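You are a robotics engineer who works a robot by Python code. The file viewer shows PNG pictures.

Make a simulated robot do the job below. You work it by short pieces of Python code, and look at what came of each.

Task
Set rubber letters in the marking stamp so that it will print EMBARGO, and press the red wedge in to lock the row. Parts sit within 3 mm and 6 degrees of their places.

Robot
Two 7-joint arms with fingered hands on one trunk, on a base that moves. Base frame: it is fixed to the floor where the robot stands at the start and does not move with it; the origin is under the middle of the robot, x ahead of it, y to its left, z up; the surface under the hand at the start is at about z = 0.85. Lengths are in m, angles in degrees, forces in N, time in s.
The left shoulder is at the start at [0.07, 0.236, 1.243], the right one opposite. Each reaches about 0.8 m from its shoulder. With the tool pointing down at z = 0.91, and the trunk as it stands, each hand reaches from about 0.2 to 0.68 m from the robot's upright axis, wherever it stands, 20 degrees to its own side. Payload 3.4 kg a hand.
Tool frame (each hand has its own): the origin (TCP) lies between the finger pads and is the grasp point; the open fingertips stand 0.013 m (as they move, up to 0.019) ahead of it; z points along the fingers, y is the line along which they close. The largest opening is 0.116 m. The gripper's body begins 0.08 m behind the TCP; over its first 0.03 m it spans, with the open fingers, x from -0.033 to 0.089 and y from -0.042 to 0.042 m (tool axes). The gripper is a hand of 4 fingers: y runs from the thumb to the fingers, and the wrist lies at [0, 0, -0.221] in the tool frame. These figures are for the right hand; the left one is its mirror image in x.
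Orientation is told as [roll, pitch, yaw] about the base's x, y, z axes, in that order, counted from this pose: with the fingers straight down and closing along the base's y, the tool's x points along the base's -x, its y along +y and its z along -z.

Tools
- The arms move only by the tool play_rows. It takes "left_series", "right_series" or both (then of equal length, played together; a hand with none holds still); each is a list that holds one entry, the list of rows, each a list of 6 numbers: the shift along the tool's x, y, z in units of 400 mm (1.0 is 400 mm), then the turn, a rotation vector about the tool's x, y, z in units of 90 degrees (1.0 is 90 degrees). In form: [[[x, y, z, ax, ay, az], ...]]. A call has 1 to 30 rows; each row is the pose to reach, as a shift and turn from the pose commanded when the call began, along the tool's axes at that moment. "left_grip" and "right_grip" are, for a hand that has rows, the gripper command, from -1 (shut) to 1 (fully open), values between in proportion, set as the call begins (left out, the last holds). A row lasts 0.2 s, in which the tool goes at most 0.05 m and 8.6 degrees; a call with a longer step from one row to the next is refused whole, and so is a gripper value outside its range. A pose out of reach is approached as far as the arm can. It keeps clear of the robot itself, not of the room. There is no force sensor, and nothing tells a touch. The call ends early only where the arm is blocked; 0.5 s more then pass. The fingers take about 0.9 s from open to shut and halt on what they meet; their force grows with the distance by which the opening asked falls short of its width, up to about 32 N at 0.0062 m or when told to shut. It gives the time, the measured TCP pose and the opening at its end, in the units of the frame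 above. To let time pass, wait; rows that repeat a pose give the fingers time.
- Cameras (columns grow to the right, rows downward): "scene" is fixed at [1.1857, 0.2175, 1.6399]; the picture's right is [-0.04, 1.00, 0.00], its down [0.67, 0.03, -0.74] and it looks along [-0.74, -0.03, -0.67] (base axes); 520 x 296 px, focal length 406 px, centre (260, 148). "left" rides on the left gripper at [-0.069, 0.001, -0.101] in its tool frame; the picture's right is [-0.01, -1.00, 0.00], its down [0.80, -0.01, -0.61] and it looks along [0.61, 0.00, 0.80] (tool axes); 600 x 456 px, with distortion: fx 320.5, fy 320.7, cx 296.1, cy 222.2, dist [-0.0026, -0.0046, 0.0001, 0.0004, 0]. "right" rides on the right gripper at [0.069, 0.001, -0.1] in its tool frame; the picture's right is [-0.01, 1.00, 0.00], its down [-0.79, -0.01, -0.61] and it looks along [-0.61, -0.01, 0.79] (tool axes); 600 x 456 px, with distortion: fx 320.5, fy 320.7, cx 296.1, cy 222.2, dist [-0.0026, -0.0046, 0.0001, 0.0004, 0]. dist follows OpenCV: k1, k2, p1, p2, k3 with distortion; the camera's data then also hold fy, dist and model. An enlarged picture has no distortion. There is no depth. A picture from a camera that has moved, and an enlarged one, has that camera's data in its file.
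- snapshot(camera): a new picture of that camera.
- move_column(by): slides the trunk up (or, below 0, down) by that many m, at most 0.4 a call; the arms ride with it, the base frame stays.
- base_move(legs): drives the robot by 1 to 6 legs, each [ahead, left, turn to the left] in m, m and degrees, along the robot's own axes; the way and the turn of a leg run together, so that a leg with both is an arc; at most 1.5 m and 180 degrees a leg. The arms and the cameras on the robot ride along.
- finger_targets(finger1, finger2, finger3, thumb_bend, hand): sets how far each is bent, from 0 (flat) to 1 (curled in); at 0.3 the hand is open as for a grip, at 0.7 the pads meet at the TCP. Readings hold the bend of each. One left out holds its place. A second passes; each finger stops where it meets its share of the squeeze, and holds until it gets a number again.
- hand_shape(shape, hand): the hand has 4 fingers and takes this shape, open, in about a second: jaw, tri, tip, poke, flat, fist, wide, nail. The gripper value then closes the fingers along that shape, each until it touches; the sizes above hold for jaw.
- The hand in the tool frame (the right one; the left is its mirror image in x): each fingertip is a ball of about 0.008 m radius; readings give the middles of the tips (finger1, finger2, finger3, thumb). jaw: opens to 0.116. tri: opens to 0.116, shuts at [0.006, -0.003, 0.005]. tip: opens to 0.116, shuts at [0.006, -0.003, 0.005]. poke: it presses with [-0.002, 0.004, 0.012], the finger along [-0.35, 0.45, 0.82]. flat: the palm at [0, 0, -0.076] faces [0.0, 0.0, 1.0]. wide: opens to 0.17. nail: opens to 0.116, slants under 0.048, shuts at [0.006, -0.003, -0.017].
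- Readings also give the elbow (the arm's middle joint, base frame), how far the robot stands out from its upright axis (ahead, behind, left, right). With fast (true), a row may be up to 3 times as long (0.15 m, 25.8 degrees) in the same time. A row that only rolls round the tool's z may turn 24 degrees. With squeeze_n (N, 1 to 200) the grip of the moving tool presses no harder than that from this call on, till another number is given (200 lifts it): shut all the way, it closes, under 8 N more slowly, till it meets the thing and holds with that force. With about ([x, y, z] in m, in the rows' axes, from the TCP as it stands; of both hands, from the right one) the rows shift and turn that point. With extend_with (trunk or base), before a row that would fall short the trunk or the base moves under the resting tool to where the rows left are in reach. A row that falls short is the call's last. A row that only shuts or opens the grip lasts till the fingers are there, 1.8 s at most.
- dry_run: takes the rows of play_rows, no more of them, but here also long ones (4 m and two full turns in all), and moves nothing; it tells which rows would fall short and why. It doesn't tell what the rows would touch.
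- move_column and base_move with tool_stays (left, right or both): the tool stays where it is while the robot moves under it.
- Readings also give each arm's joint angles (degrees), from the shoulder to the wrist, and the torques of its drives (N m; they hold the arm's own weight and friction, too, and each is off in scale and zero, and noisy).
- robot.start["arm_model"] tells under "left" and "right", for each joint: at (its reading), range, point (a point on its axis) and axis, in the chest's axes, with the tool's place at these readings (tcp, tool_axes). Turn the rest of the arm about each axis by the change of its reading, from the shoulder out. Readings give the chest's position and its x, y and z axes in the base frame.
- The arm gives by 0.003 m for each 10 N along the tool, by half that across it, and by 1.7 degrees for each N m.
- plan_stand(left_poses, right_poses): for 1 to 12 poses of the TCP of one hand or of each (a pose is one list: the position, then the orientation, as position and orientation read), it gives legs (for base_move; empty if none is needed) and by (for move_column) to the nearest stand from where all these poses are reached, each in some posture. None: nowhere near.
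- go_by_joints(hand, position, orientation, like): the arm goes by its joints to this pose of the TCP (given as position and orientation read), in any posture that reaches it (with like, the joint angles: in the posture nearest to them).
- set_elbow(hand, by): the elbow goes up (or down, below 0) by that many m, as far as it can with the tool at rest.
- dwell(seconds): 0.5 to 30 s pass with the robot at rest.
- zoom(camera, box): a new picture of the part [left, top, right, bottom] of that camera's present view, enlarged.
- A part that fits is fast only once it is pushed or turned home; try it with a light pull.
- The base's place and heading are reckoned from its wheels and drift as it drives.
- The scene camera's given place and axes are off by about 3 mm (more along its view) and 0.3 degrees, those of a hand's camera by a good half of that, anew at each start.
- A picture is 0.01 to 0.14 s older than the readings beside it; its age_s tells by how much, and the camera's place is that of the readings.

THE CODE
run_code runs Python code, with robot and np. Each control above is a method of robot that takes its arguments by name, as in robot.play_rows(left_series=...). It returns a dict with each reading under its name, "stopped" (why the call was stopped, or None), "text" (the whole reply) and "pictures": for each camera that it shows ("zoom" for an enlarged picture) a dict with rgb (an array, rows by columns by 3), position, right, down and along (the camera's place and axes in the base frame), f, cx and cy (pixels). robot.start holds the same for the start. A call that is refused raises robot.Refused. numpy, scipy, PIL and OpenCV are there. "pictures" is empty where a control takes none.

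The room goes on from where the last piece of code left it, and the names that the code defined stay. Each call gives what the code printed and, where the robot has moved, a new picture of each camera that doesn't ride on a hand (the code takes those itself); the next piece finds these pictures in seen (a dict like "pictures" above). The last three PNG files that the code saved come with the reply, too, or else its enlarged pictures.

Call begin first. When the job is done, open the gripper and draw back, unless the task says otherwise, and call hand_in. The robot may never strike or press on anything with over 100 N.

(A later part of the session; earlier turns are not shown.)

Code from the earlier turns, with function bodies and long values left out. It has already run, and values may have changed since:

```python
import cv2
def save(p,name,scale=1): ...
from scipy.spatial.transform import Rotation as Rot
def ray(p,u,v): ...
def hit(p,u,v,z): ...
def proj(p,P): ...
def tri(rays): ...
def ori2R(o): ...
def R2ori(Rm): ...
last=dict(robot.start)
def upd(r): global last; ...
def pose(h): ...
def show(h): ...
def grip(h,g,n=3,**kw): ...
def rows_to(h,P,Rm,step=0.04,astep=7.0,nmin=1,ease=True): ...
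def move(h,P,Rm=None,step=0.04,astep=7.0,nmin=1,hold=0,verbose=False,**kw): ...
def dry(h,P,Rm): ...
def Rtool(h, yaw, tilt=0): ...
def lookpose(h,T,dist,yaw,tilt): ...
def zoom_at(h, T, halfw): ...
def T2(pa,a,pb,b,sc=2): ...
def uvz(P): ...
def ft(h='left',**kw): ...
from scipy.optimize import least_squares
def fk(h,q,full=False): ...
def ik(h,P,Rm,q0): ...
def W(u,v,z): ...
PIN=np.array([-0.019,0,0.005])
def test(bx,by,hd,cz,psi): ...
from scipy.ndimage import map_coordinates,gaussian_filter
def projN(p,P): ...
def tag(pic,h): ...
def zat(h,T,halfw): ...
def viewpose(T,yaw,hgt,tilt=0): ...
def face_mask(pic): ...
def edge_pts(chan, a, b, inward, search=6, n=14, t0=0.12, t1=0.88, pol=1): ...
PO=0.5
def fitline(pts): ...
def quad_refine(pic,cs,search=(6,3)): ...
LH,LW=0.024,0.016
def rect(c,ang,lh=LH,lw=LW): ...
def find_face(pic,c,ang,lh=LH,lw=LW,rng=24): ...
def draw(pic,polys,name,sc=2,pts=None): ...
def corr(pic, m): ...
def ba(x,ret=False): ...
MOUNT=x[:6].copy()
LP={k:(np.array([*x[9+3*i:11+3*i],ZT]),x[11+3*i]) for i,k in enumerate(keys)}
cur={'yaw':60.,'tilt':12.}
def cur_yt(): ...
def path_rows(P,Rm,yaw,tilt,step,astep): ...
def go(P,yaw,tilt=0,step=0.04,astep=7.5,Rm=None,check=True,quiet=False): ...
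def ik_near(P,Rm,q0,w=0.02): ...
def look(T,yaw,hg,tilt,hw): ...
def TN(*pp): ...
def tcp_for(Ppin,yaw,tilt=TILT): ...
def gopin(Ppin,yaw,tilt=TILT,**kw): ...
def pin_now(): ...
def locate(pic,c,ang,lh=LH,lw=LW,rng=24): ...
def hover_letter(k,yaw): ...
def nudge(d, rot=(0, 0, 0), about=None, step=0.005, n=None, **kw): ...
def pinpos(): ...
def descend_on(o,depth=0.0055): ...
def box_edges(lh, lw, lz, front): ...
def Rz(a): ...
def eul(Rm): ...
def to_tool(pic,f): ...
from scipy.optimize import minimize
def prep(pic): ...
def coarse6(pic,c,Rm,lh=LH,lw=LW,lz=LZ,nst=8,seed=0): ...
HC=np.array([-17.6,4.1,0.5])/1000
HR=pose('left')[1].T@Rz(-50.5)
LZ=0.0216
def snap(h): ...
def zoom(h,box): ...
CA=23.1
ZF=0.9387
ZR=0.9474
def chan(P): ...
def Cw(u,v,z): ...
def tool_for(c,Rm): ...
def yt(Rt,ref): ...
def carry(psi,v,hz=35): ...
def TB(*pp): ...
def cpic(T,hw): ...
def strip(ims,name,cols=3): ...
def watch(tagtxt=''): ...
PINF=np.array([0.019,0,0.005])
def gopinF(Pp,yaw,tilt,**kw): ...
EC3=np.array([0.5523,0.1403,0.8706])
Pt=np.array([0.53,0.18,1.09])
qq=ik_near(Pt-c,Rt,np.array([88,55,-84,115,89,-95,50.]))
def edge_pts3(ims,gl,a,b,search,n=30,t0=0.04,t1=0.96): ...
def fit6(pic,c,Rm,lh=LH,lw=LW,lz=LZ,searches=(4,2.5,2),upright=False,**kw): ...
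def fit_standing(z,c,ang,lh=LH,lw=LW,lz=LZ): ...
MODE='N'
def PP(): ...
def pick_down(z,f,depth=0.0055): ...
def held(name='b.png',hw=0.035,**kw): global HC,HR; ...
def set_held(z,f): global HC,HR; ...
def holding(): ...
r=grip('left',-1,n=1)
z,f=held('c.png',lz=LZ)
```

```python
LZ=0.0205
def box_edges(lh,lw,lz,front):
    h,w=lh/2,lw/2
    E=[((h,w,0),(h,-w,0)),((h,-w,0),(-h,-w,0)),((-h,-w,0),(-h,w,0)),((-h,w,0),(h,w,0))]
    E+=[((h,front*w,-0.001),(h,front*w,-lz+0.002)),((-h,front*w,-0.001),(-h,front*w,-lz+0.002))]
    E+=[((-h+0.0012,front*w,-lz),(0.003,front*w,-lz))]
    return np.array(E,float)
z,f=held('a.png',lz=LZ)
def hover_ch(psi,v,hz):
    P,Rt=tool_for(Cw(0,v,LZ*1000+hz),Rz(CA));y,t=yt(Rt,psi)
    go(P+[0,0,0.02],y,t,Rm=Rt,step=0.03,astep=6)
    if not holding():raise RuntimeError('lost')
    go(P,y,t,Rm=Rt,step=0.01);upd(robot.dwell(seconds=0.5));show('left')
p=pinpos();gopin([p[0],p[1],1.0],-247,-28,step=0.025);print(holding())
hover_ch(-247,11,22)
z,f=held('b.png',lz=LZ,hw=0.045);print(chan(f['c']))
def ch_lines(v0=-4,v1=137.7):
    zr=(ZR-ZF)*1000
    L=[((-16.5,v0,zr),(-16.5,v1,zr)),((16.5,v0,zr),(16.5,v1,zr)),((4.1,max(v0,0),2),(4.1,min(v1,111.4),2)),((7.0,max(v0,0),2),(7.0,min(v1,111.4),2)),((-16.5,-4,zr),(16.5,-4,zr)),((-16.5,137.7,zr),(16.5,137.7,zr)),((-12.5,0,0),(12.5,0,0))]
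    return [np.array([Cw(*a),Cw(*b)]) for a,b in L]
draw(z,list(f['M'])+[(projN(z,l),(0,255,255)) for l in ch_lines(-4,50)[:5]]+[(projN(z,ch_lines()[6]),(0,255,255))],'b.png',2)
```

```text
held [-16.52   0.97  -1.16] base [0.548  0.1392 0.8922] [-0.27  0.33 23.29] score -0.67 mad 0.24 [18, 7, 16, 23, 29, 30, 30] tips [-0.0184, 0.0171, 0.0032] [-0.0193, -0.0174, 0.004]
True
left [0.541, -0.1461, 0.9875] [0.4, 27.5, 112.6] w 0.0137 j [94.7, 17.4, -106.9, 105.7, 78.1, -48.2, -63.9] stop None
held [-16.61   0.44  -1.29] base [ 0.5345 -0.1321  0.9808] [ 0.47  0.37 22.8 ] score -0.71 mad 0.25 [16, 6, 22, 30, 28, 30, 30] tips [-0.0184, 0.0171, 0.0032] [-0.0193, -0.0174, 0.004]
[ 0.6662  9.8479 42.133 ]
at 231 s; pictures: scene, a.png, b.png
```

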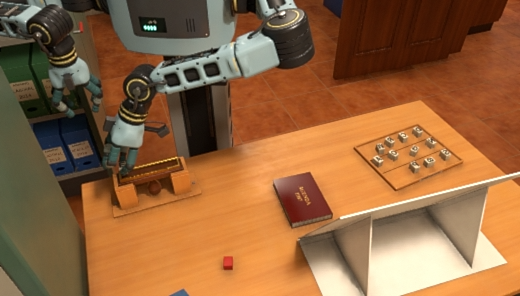

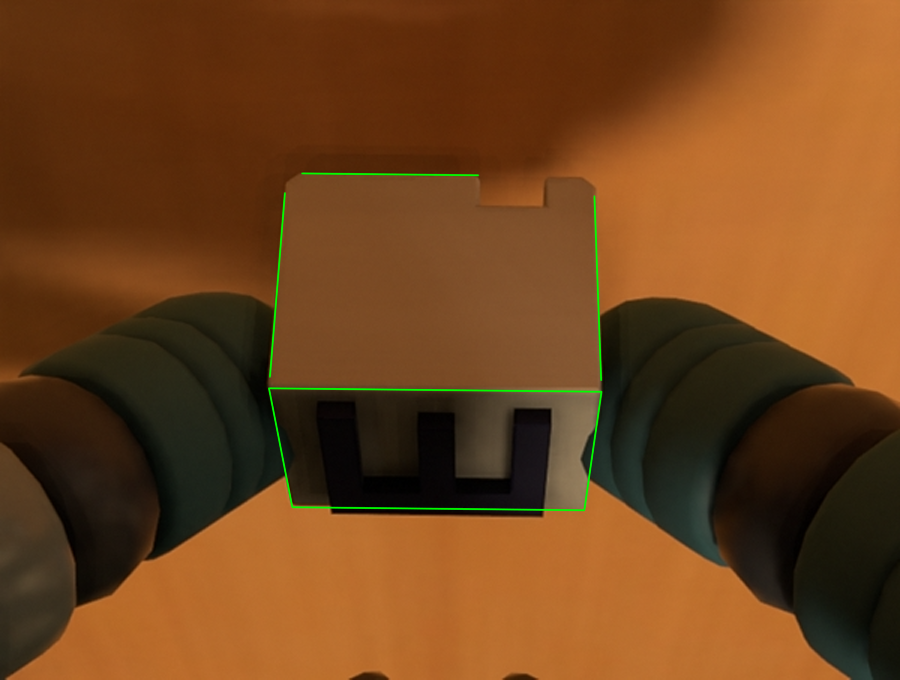

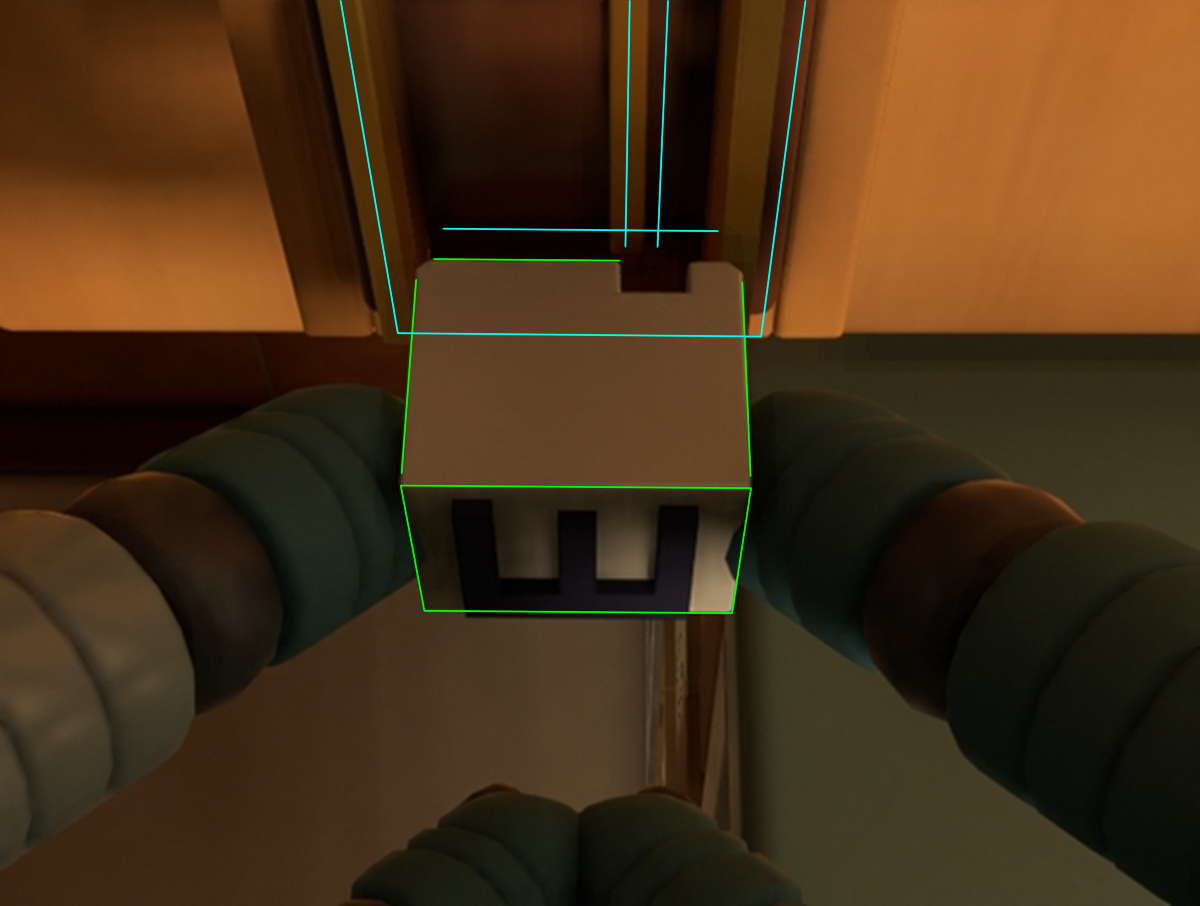

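```python
ZRm=(ZR-ZF)*1000
def fit_channel(pic,va,vb,rib=True):
    im=pic['rgb'].astype(float);ch=gaussian_filter(np.log(im[...,1]+8)*40,0.7);H_,W_=ch.shape
    lines=[(-16.5,ZRm,1),(16.5,ZRm,-1)]+([(4.15,2,1),(7.05,2,-1)] if rib else [])
    vs=np.linspace(va,vb,40)
    def uvp(u,zz,x,v): return projN(pic,np.array([Cw(u+x[0]+x[1]*(a-va)/50,a,zz+x[2]) for a in v]))
    def samp(P): return map_coordinates(ch,[P[:,1]-.5,P[:,0]-.5],order=1,mode='nearest')
    ok=[]
    for u,zz,pl in lines:
        P=uvp(u,zz,[0,0,0],vs);ok.append(vs[(P[:,1]>3)&(P[:,1]<H_-3)&(P[:,0]>3)&(P[:,0]<W_-3)&((vs<110)|(zz>3))&(vs<137)])
    def score(x,e):
        return sum(np.sum(np.tanh(pl*(samp(uvp(u+e,zz,x,v))-samp(uvp(u-e,zz,x,v)))/15)) for (u,zz,pl),v in zip(lines,ok) if len(v))/sum(map(len,ok))
    best=max(((score([du,0,0],0.35),du) for du in np.arange(-3.5,3.6,0.15)))
    r=minimize(lambda x:-score(x,0.25)+0.01*x[1]**2+0.01*x[2]**2,[best[1],0,0],method='Nelder-Mead',options=dict(initial_simplex=np.array([best[1],0,0])+np.vstack([np.zeros(3),np.eye(3)*0.4]),xatol=.01,fatol=1e-4))
    x=r.x
    return dict(x=x,va=va,score=-r.fun,L=[uvp(u,zz,x,[v[0],v[-1]]) for (u,zz,pl),v in zip(lines,ok) if len(v)])
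def rel(z,f,cf):
    c=chan(f['c']);b=chan(f['c']-f['R'][:,2]*LZ);x=cf['x']
    du=lambda v:x[0]+x[1]*(v-cf['va'])/50
    Rr=Rz(CA-np.degrees(x[1]/50)).T@f['R'];e=eul(Rr)
    print('rel: bottom u %.2f v %.2f z %.2f | top u %.2f | pitch(u) %.2f roll(v) %.2f yaw %.2f | chan'%(b[0]-du(b[1]),b[1],b[2]-x[2],c[0]-du(c[1]),*e),x.round(2),'score %.2f'%cf['score'])
    return dict(b=np.array([b[0]-du(b[1]),b[1],b[2]-x[2]]),e=e)
def measure(name='a.png',va=None,vb=None,hw=0.035,rib=True):
    z,f=held(None,lz=LZ,hw=hw);v=chan(f['c'])[1];hz=chan(f['c'])[2]-LZ*1000
    z2=corr(tag(zoom('left',[296-130,0,296+130,196]),'left'),MOUNT) if MODE=='N' else cpic(f['c'],0.06)
    cf=fit_channel(z2,max(0,v+8-1.2*(hz-ZRm)+3) if va is None else va,v+60 if vb is None else vb,rib)
    front=np.sign((z2['position']-f['c'])@f['R'][:,1]);M=projN(z2,box_edges(LH,LW,LZ,front).reshape(-1,3)@f['R'].T+f['c']).reshape(-1,2,2)
    if name:draw(z2,list(M)+[(l,(0,255,255)) for l in cf['L']],name,1.7)
    return rel(z,f,cf)
m=measure()
```

```text
held [-16.58   0.44  -1.26] base [ 0.5345 -0.1321  0.9808] [ 0.53  0.5  22.75] score -0.70 mad 0.34 [16, 6, 22, 30, 30, 30, 30] tips [-0.0184, 0.0171, 0.0032] [-0.0193, -0.0174, 0.004]
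rel: bottom u 1.87 v 10.00 z 21.10 | top u 2.05 | pitch(u) 0.53 roll(v) 0.50 yaw -0.67 | chan [-1.36 -0.28  0.52] score 0.94
at 231 s; pictures: a.png
```

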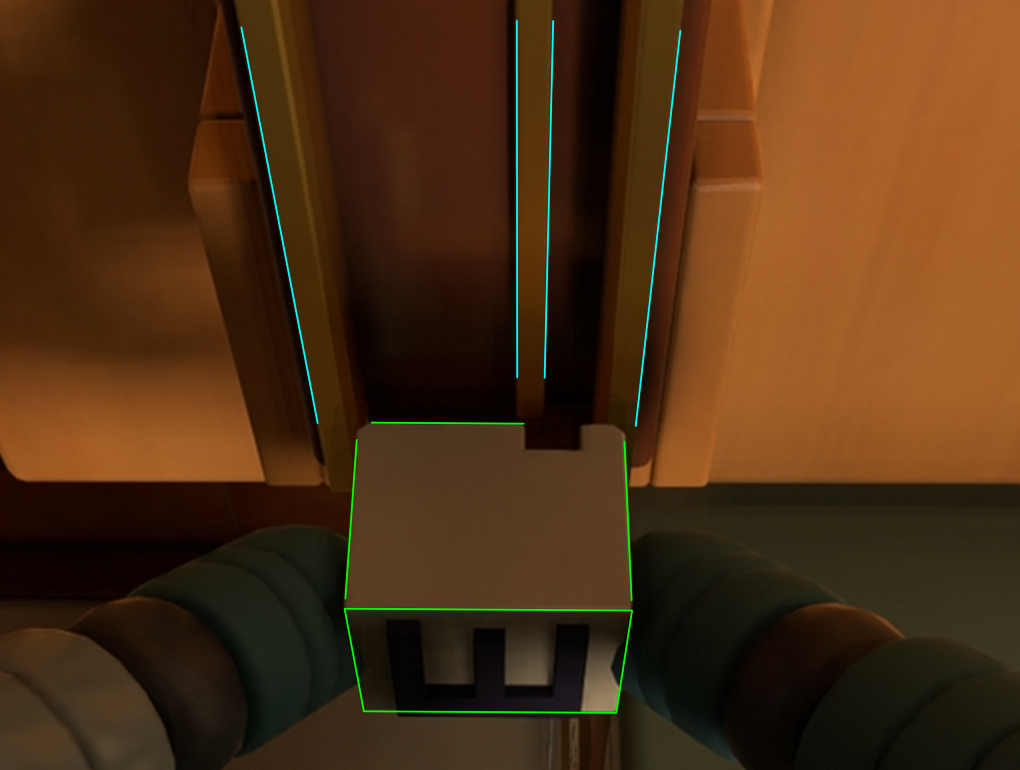

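```python
def cnudge(du=0,dv=0,dz=0,rot=(0,0,0),step=0.004,**kw):
    ab=HC-HR[:,2]*LZ
    r=nudge(Rz(CA)@np.array([du,dv,dz])/1000,Rz(CA)@np.array(rot,float),about=ab,step=step,**kw);upd(robot.dwell(seconds=0.5));return r
def align(m,v,zb):
    e=m['e'];rot=np.where(np.abs(e)>np.array([1.2,0.8,0.5]),-e,0)
    cnudge(-m['b'][0],v-m['b'][1],zb-m['b'][2],rot)
align(m,12,11.5);m=measure()
save(upd(robot.zoom(camera='scene',box=[95,135,180,190]))['pictures']['zoom'],'b.png',2)
```

```text
held [-16.59   0.44  -1.26] base [ 0.5322 -0.1303  0.9714] [ 0.5   0.48 23.35] score -0.69 mad 0.30 [15, 6, 20, 30, 30, 30, 30] tips [-0.0184, 0.0171, 0.0032] [-0.0193, -0.0174, 0.004]
rel: bottom u -0.70 v 12.55 z 11.81 | top u -0.53 | pitch(u) 0.50 roll(v) 0.48 yaw -0.19 | chan [-0.33 -0.38  0.38] score 0.92
at 232 s; pictures: scene, a.png, b.png
```

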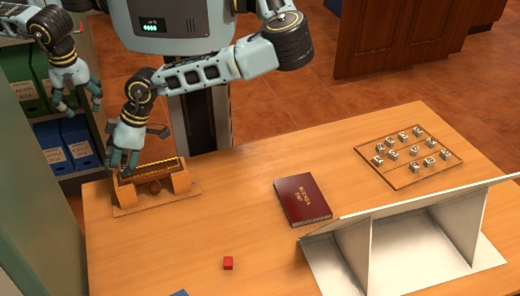

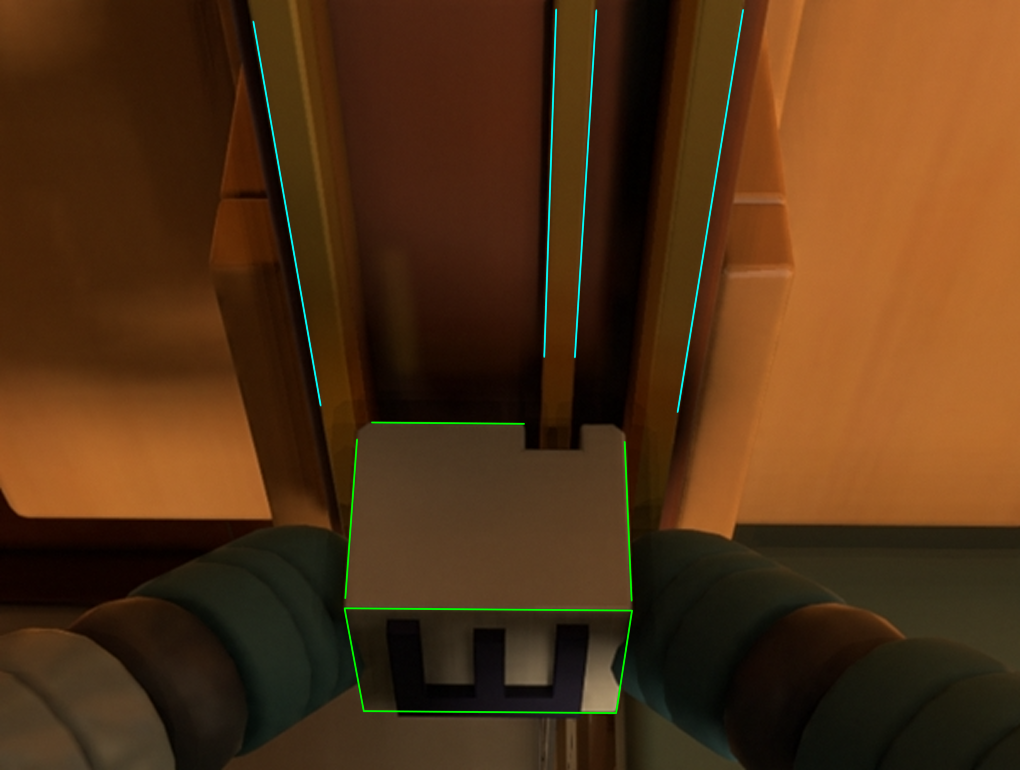

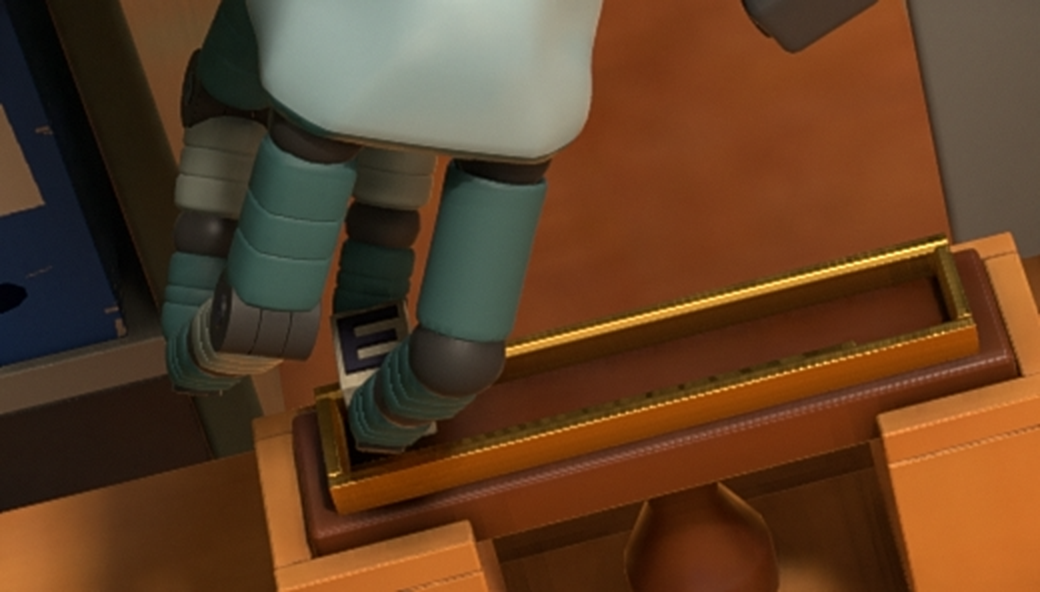

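```python
cnudge(0.5,-0.5,0);cnudge(0,0,2.5-m['b'][2],step=0.002);m=measure()
def scz(name='b.png',box=[95,140,180,195],sc=2): 
    p=upd(robot.zoom(camera='scene',box=box))['pictures']['zoom'];save(p,name,sc);return p
scz();
```

```text
held [-16.54   0.43  -1.2 ] base [ 0.5342 -0.1315  0.9629] [ 0.49  0.67 23.25] score -0.64 mad 0.33 [15, 6, 21, 30, 30, 30, 30] tips [-0.0184, 0.0171, 0.0032] [-0.0193, -0.0174, 0.004]
rel: bottom u 0.14 v 10.62 z 2.60 | top u 0.38 | pitch(u) 0.49 roll(v) 0.67 yaw -0.24 | chan [ 0.14 -0.34  1.06] score 0.90
at 235 s; pictures: scene, a.png, b.png
```

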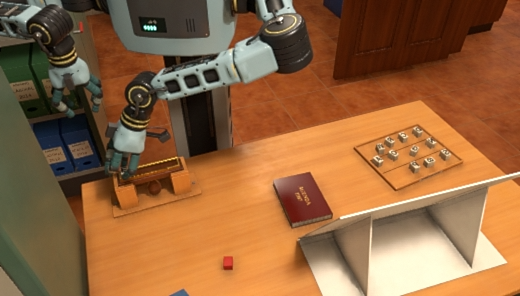

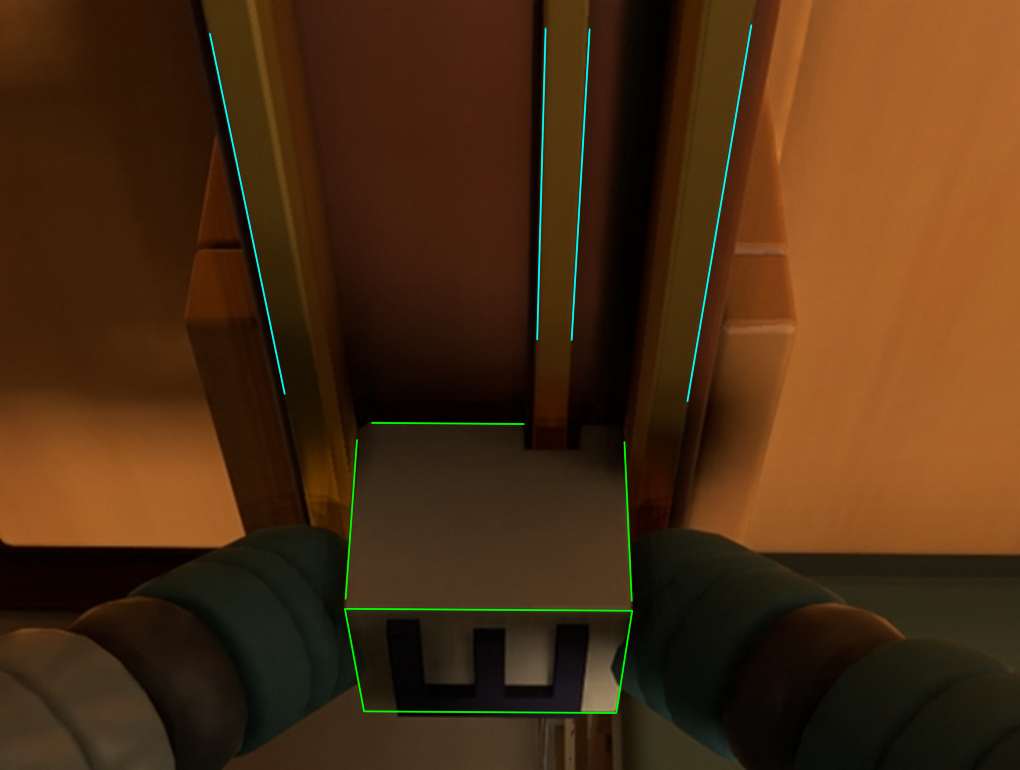

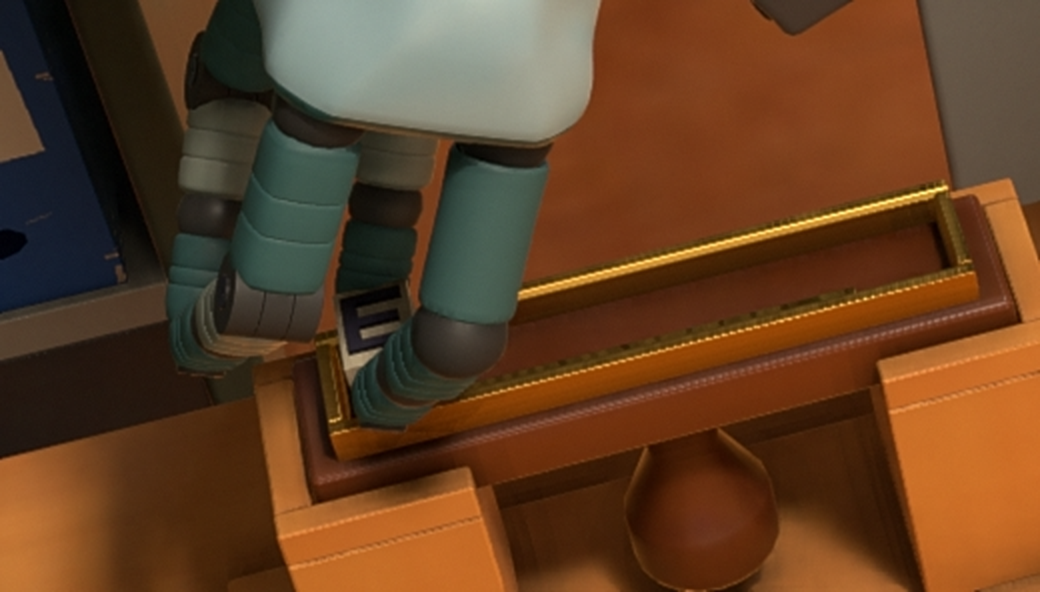

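```python
def track(ref,cur_,box):
    x0,y0,x1,y1=box;a=ref['rgb'].astype(np.float32).mean(2);b=cur_['rgb'].astype(np.float32).mean(2)
    r=cv2.matchTemplate(b,a[y0:y1,x0:x1],cv2.TM_CCOEFF_NORMED);j,i=np.unravel_index(r.argmax(),r.shape)
    sub=lambda l,c,r_:0.5*(l-r_)/(l-2*c+r_-1e-9)
    return np.array([i+sub(*r[j,i-1:i+2])-x0,j+sub(*r[j-1:j+2,i])-y0]),r.max()
SB=[95,140,180,195]
def sz(): return upd(robot.zoom(camera='scene',box=SB))['pictures']['zoom']
ref=sz();pxv=projN(ref,Cw(0,11,22))[0]-projN(ref,Cw(0,10,22))[0];pxz=projN(ref,Cw(0,10,23))[0]-projN(ref,Cw(0,10,22))[0];print(pxv,pxz)
Ainv=np.linalg.inv(np.c_[pxv,pxz])
cnudge(0,-1.5,-0.8)
for k in range(3):
    p=sz();d,sc=track(ref,p,(168,143,204,172));d2,_=track(ref,p,(220,100,260,150))
    z,f=held(None,lz=LZ);print(k,'letter dv,dz',Ainv@d,'finger',Ainv@d2,chan(f['c']))
    if k<2:cnudge(0,-1,0)
scz();
```

```text
[ 2.3515 -0.5767] [-0.521  -1.6129]
held [-16.53   0.42  -1.16] base [ 0.5345 -0.1323  0.9629] [ 0.42  0.63 23.09] score -0.63 mad 0.30 [13, 6, 22, 30, 30, 30, 30] tips [-0.0184, 0.0171, 0.0032] [-0.0193, -0.0174, 0.004]
0 letter dv,dz [-0.9207 -0.3725] finger [-0.7803  0.1714] [ 0.5519  9.6151 24.1537]
held [-16.55   0.45  -1.19] base [ 0.5352 -0.1327  0.9618] [ 0.38  0.64 23.23] score -0.63 mad 0.32 [15, 6, 19, 30, 30, 30, 30] tips [-0.0184, 0.0171, 0.0032] [-0.0193, -0.0174, 0.004]
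1 letter dv,dz [-2.2974 -0.9923] finger [-2.0213 -0.0913] [ 1.1103  9.0012 23.0641]
held [-16.53   0.44  -1.25] base [ 0.5351 -0.1341  0.9617] [ 1.21  0.45 23.42] score -0.64 mad 0.29 [15, 7, 17, 30, 30, 30, 30] tips [-0.0184, 0.0171, 0.0032] [-0.0193, -0.0174, 0.004]
2 letter dv,dz [-2.8373 -1.0181] finger [-2.5729  0.2493] [ 0.3899  7.7888 22.9858]
at 238 s; pictures: scene, b.png
```

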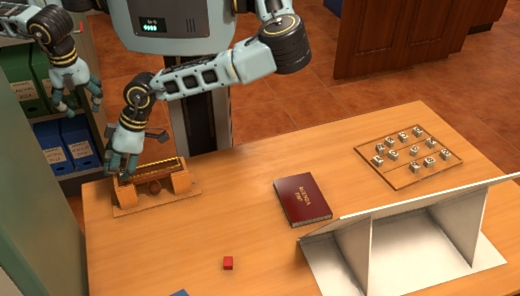

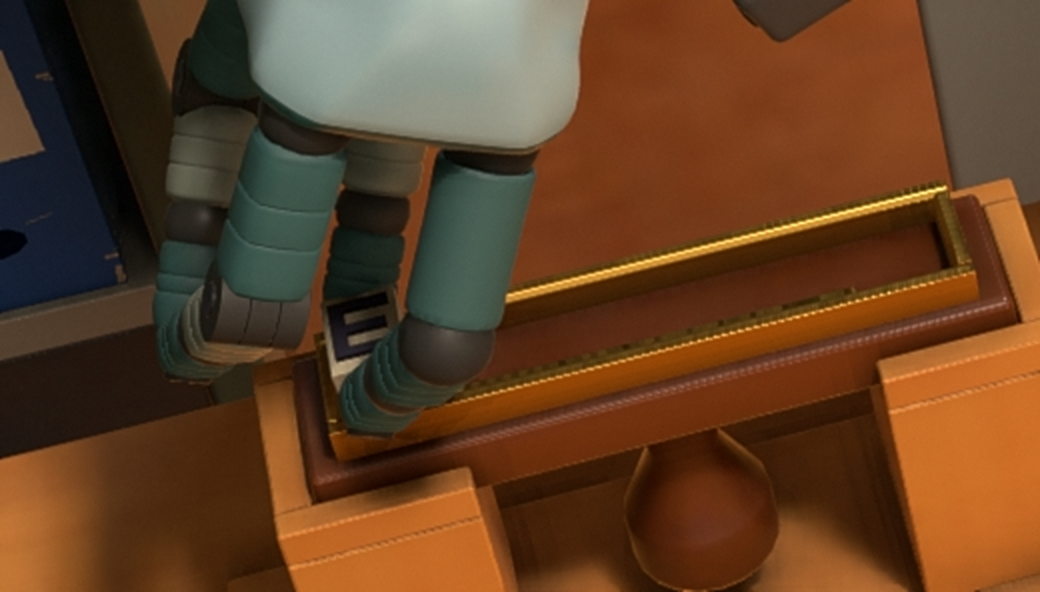

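```python
r=grip('left',-0.42,n=3);print(r['left_fingertips'])
save(cpic(Cw(0,8,12),0.035),'a.png',1.5)
nudge([0,0,0.045],step=0.01);upd(robot.dwell(seconds=0.5))
scz('b.png')
z=cpic(Cw(0,20,12),0.045);f=fit_standing(z,Cw(0,8,20.5),CA,lz=LZ);cf=fit_channel(z,20,60);rel(z,f['free'],cf);rel(z,f,cf)
draw(z,list(f['M'])+[(l,(0,255,255)) for l in cf['L']],'c.png',1.7)
```

```text
[[-0.019, 0.0247, 0.0041], [0.0184, 0.0243, 0.0031], [0.0182, -0.0249, 0.0043], [-0.0193, -0.0243, 0.0045]]
fit [ 0.5341 -0.1333  0.961 ] [-0.85 -0.08 23.56] score -0.90 mad 0.24 [30, 7, 30, 30, 30, 30, 30]
  upright [ 0.5342 -0.1335  0.9607] [-0.01  0.   23.56] mad 0.45
rel: bottom u 0.25 v 8.57 z 0.60 | top u 0.22 | pitch(u) -0.85 roll(v) -0.08 yaw 0.23 | chan [-0.4  -0.21  1.22] score 0.92
rel: bottom u 0.23 v 8.62 z 0.32 | top u 0.23 | pitch(u) -0.01 roll(v) 0.00 yaw 0.23 | chan [-0.4  -0.21  1.22] score 0.92
at 242 s; pictures: scene, a.png, b.png, c.png
```

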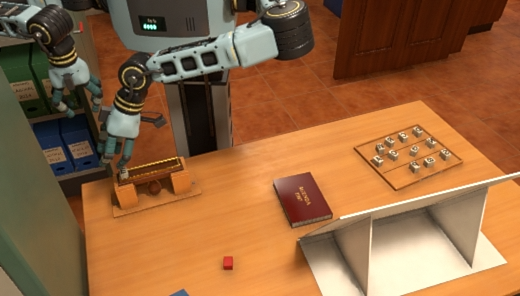

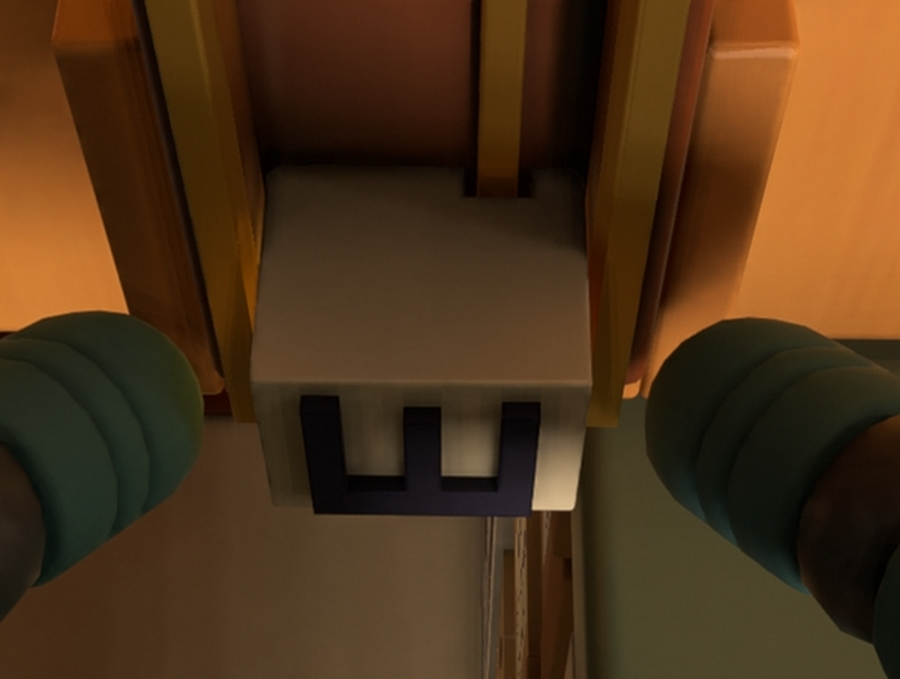

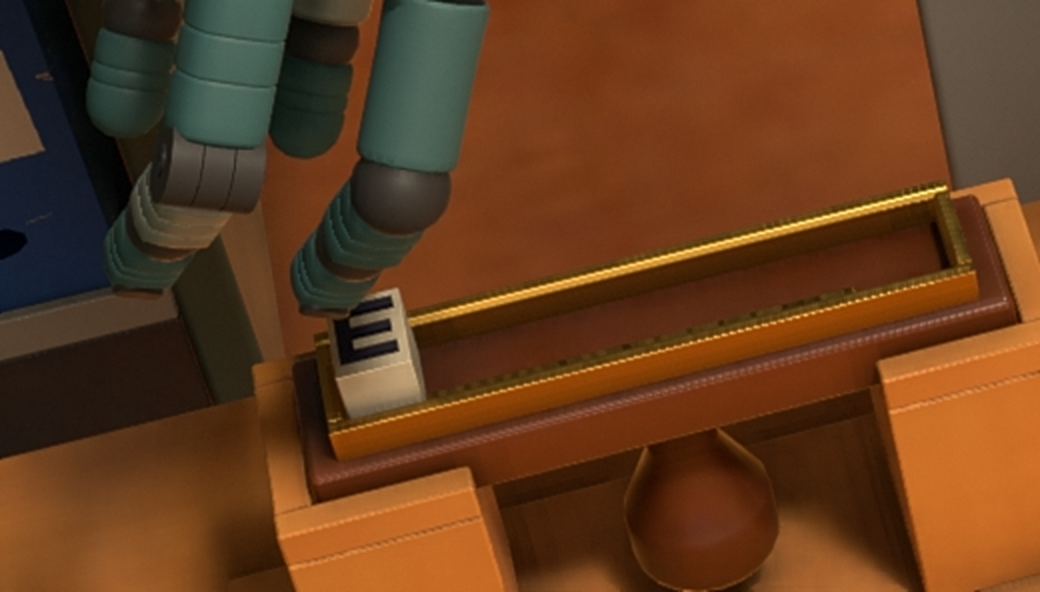

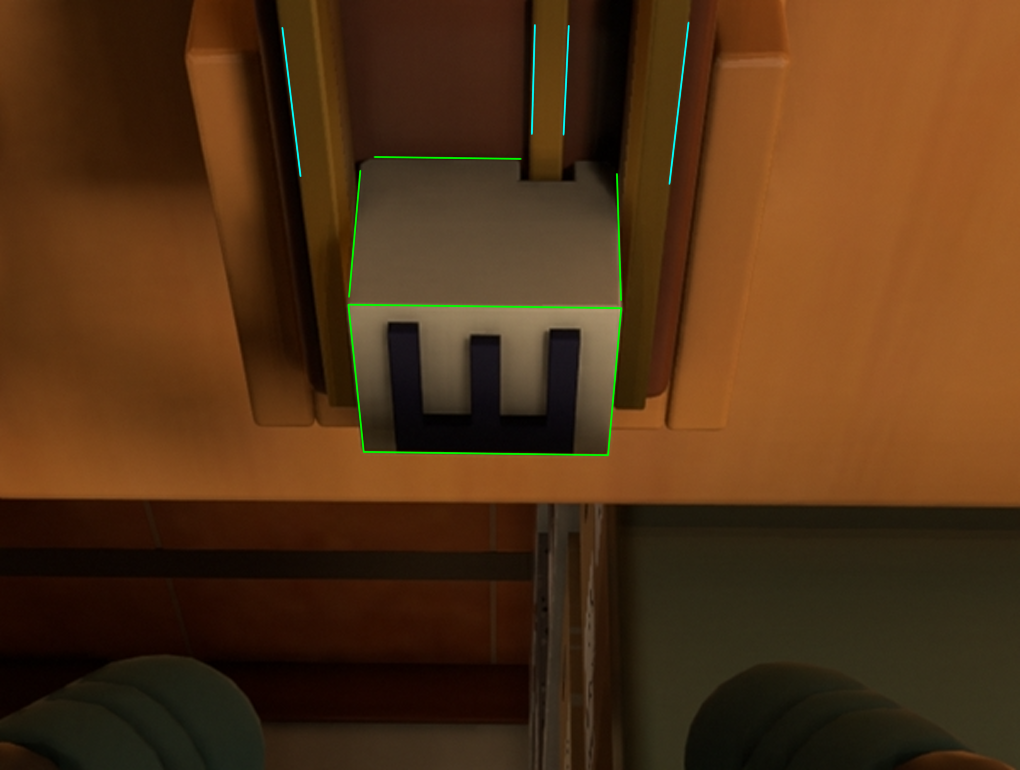

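```python
def gop(Pp,yaw,**kw):
    t=-28 if MODE=='N' else 28
    go(np.array(Pp)-Rtool('left',yaw,t)@PP(),yaw,t,**kw)
def ppos():
    p,Rc=pose('left');return p+Rc@PP()
gopin(pinpos()+[0,0,0.02],-247,-28)
gopin([0.50,0.15,1.0],-220,-10);gopin([0.43,0.36,0.97],-200,0);show('left')
c,a=LP['M']
for yaw,t,pn in ((a+90-360,-28,PIN),(a-90,28,PINF)):
    Rm=Rtool('left',yaw,t);pr=path_rows(c+[0,0,0.03]-Rm@pn,Rm,yaw,t,0.04,8);p,Rc=pose('left')
    rows=[list(np.r_[Rc.T@(a_-p)/0.4,Rot.from_matrix(Rc.T@b).as_rotvec(degrees=True)/90]) for a_,b,_ in pr]
    print(yaw,robot.dry_run(left_series=[rows])['text'])
```

```text
left [0.4458, 0.3533, 0.9769] [-0.1, 0.0, 160.0] w 0.035 j [106.0, 102.5, -115.1, 127.0, 81.3, -84.5, -84.3] stop None
-258.44369834206026 left hand would fall short: row 7, 8, 9 (row 7: joint 7 at its end (1 is at the shoulder); short by 0.011 m and 4.0 degrees; another posture of the arm reaches the last pose; with extend_with the robot looks for a place from which the rows are in reach)
left fingertips at the last pose, as now bent (base frame): [[0.304, 0.51, 0.906], [0.311, 0.477, 0.924], [0.36, 0.488, 0.924], [0.353, 0.52, 0.906]]
-78.44369834206026 every row is in reach
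left fingertips at the last pose, as now bent (base frame): [[0.36, 0.488, 0.924], [0.353, 0.52, 0.906], [0.304, 0.51, 0.906], [0.311, 0.477, 0.924]]
at 247 s; pictures: scene
```

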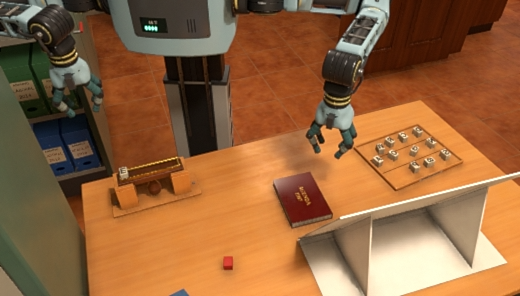

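```python
def hover(k,yaw):
    c,a=LP[k]
    gop(c+[0,0,0.07],yaw);gop(c+[0,0,0.022],yaw,step=0.02);upd(robot.dwell(seconds=0.5));show('left')
    z=cpic(c-[0,0,0.005],0.04);f=fit_standing(z,c,a,lz=LZ);print('shift',(f['c']-c)*1000,eul(f['R'])[2]-a)
    draw(z,list(f['M']),'a.png',1.5);return z,f
MODE='F'
z,f=hover('M',-78.4);print(last['left_fingertips'])
```

```text
left [0.3328, 0.5023, 0.9088] [-0.2, -27.8, -78.0] w 0.035 j [114.4, 123.9, -124.6, 86.8, 103.2, -86.2, -23.8] stop None
fit [0.3247 0.5176 0.8754] [ 0.06  0.07 11.37] score -0.78 mad 0.22 [30, 30, 30, 30, 30, 30, 29]
  upright [0.3247 0.5176 0.8753] [ 0.    0.   11.33] mad 0.22
shift [-3.6651  2.4581 -0.1333] -0.22850189282237388
[[-0.019, 0.0247, 0.0041], [0.0184, 0.0243, 0.0031], [0.0182, -0.0249, 0.0043], [-0.0193, -0.0243, 0.0045]]
at 253 s; pictures: scene, a.png
```

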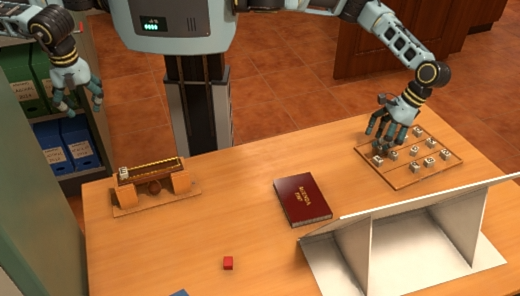

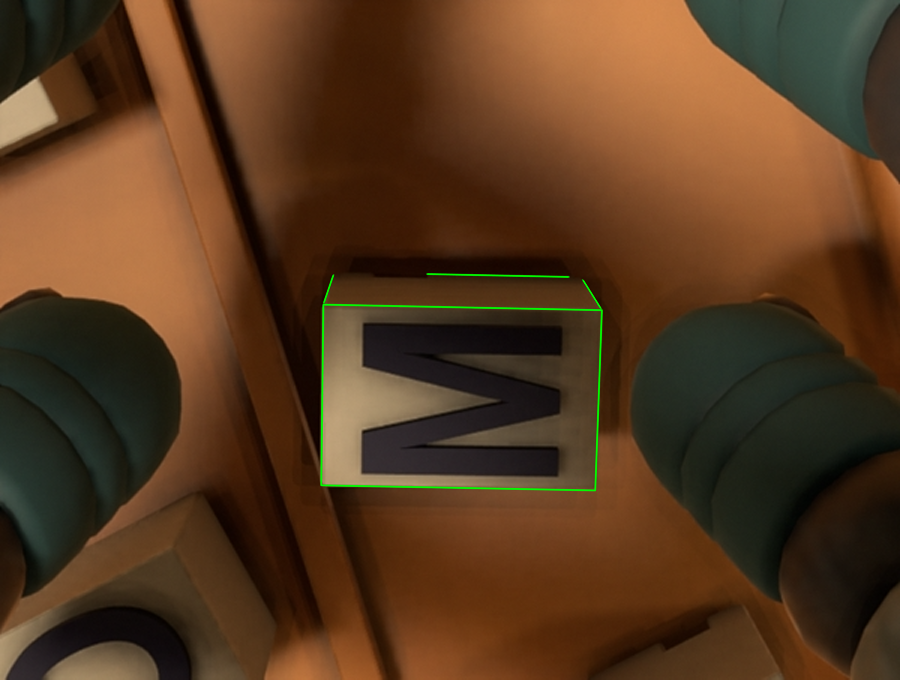

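```python
pick_down(z,f);set_held(z,f)
z,f=held('a.png',lz=LZ);print('offset in base',(z['tR']@(HC-PP())*1000).round(1))
```

```text
corr [ -5.    3.1 -25.7] yaw -0.5
held [16.83 -0.6   0.89] base [0.3245 0.5187 0.8757] [ 0.06  0.41 11.77] score -0.77 mad 0.26 [30, 30, 30, 30, 30, 30, 23] tips [0.0184, 0.0243, 0.0031] [0.0182, -0.0249, 0.0043]
offset in base [-0.6 -0.1  4.6]
at 255 s; pictures: scene, a.png
```

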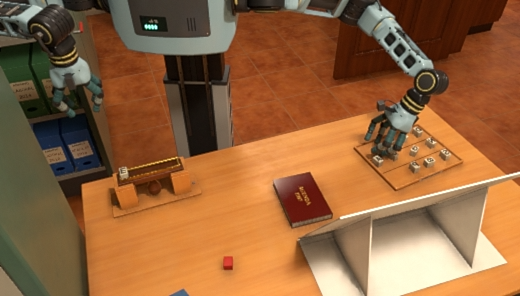

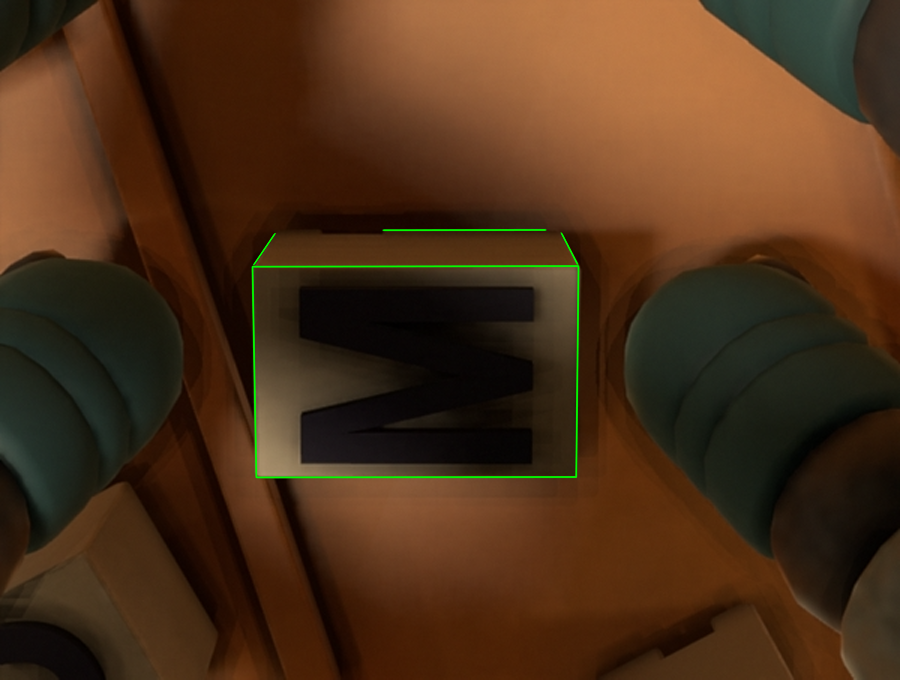

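```python
def final_grab(z,depth=0.0059):
    d=z['tR']@(HC-PP())-[0,0,depth]
    if np.abs(d).max()>0.0006:nudge(d)
    global_set(z,depth)
    r=grip('left',-1,n=1)
    nudge([0,0,0.008],step=0.004);nudge([0,0,0.026],step=0.01);upd(robot.dwell(seconds=0.5))
    return held('a.png',lz=LZ)
def global_set(z,depth):
    global HC
    HC=PP()+z['tR'].T@np.array([0,0,depth+0.0007])
def chk():
    if not holding(): raise RuntimeError('lost')
def transit(psi,v):
    y0=cur_yt()[0];p=ppos()
    gop([p[0],p[1],0.915],y0,step=0.02);chk()
    gop([0.43,0.39,0.915],y0+(psi-y0)*0.4,step=0.03,astep=6);chk()
    gop([0.52,0.15,0.93],y0+(psi-y0)*0.9,step=0.03,astep=6);chk()
    gop([0.52,0.13,1.0],psi,step=0.03,astep=6);chk()
    hover_ch(psi,v,25)
z,f=final_grab(z)
transit(-67,28)
z,f=held(None,lz=LZ);z2=cpic(f['c'],0.06);draw(z2,[(projN(z2,l),(0,255,255)) for l in ch_lines(-4,80)[:5]],'b.png',2)
```

```text
held [15.71  0.33 -1.28] base [0.3247 0.5184 0.909 ] [ 0.02  0.23 11.44] score -0.83 mad 0.14 [20, 30, 22, 30, 27, 30, 30] tips [0.0187, 0.0172, 0.0038] [0.019, -0.0176, 0.0048]
left [0.5323, -0.1288, 0.9905] [0.6, -28.0, -67.6] w 0.0076 j [94.8, 20.8, -108.1, 110.6, 74.0, -47.7, 119.1] stop None
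held [15.92  0.49 -1.34] base [ 0.5268 -0.1159  0.9845] [-0.08 -0.35 23.36] score -0.68 mad 0.31 [17, 29, 23, 30, 30, 27, 30] tips [0.0187, 0.0172, 0.0038] [0.019, -0.0176, 0.0048]
at 282 s; pictures: scene, a.png, b.png
```

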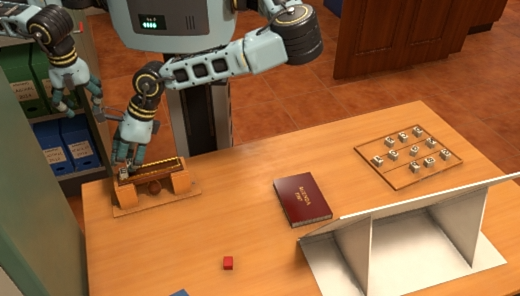

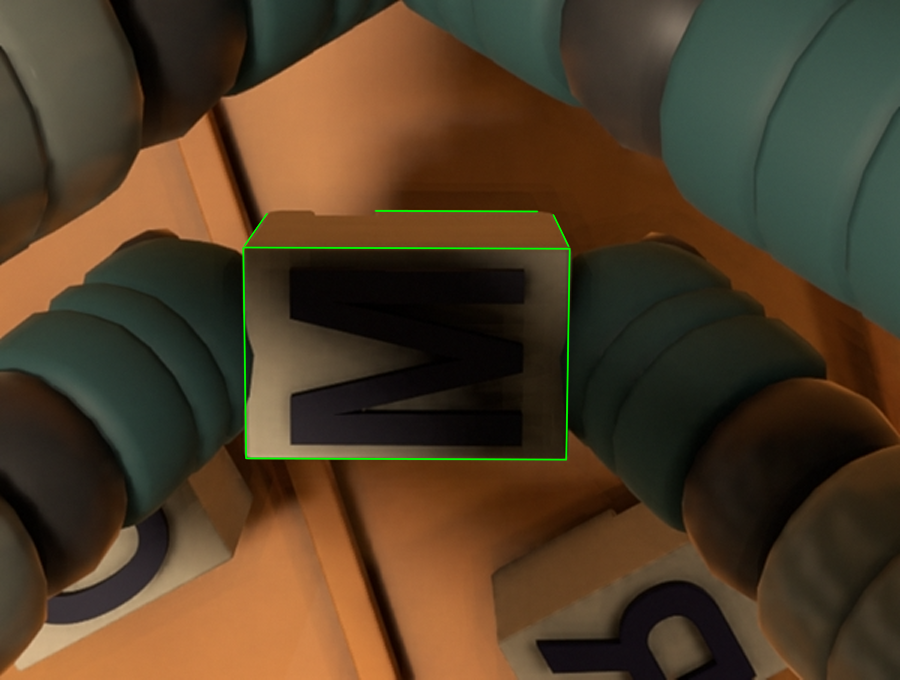

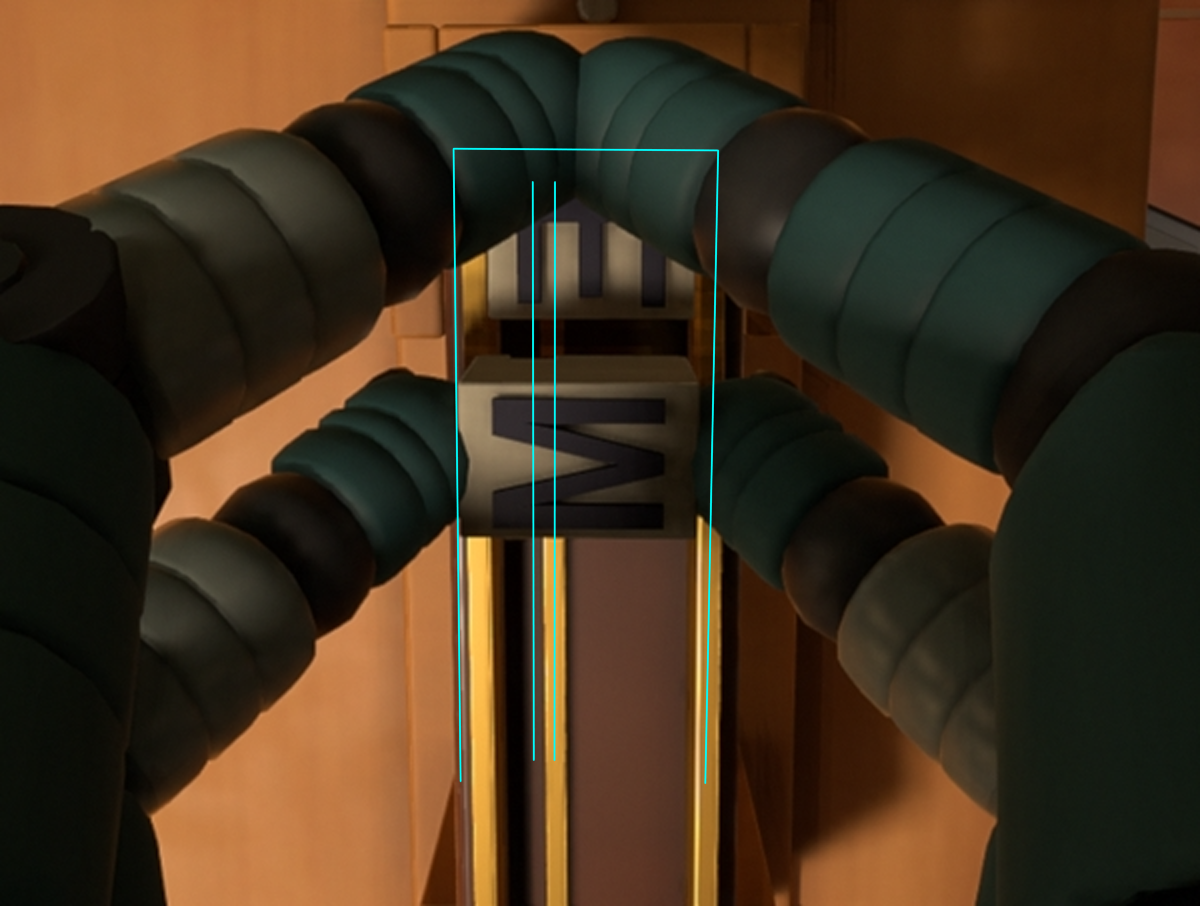

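```python
def measure(name='a.png',va=None,vb=None,hw=0.035,rib=True):
    z,f=held(None,lz=LZ,hw=hw);v=chan(f['c'])[1];hz=chan(f['c'])[2]-LZ*1000
    z2=corr(tag(zoom('left',[296-130,0,296+130,196] if MODE=='N' else [296-130,165,296+130,361]),'left'),MOUNT)
    if va is None: va=max(0,v+8-1.2*(hz-ZRm)+3) if MODE=='N' else v+12+0.28*(hz+20)
    cf=fit_channel(z2,va,va+50 if vb is None else vb,rib)
    front=np.sign((z2['position']-f['c'])@f['R'][:,1]);M=projN(z2,box_edges(LH,LW,LZ,front).reshape(-1,3)@f['R'].T+f['c']).reshape(-1,2,2)
    if name:draw(z2,list(M)+[(l,(0,255,255)) for l in cf['L']],name,1.7)
    return rel(z,f,cf)
m=measure('a.png');align(m,27.5,11.5);m=measure('b.png')
```

```text
held [15.85  0.47 -1.38] base [ 0.5268 -0.1159  0.9845] [ 0.02 -0.47 23.26] score -0.67 mad 0.19 [19, 18, 21, 30, 30, 27, 30] tips [0.0187, 0.0172, 0.0038] [0.019, -0.0176, 0.0048]
rel: bottom u 1.31 v 27.69 z 24.93 | top u 1.14 | pitch(u) 0.02 roll(v) -0.47 yaw -0.36 | chan [-1.42 -0.45  0.38] score 0.96
held [15.78  0.54 -1.38] base [ 0.5258 -0.1161  0.9721] [ 0.2  -0.07 23.28] score -0.74 mad 0.16 [19, 30, 21, 30, 30, 30, 30] tips [0.0187, 0.0172, 0.0038] [0.019, -0.0176, 0.0048]
rel: bottom u -0.48 v 27.97 z 12.42 | top u -0.51 | pitch(u) 0.20 roll(v) -0.07 yaw -0.22 | chan [-0.74 -0.35  0.51] score 0.96
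at 292 s; pictures: scene, a.png, b.png
```

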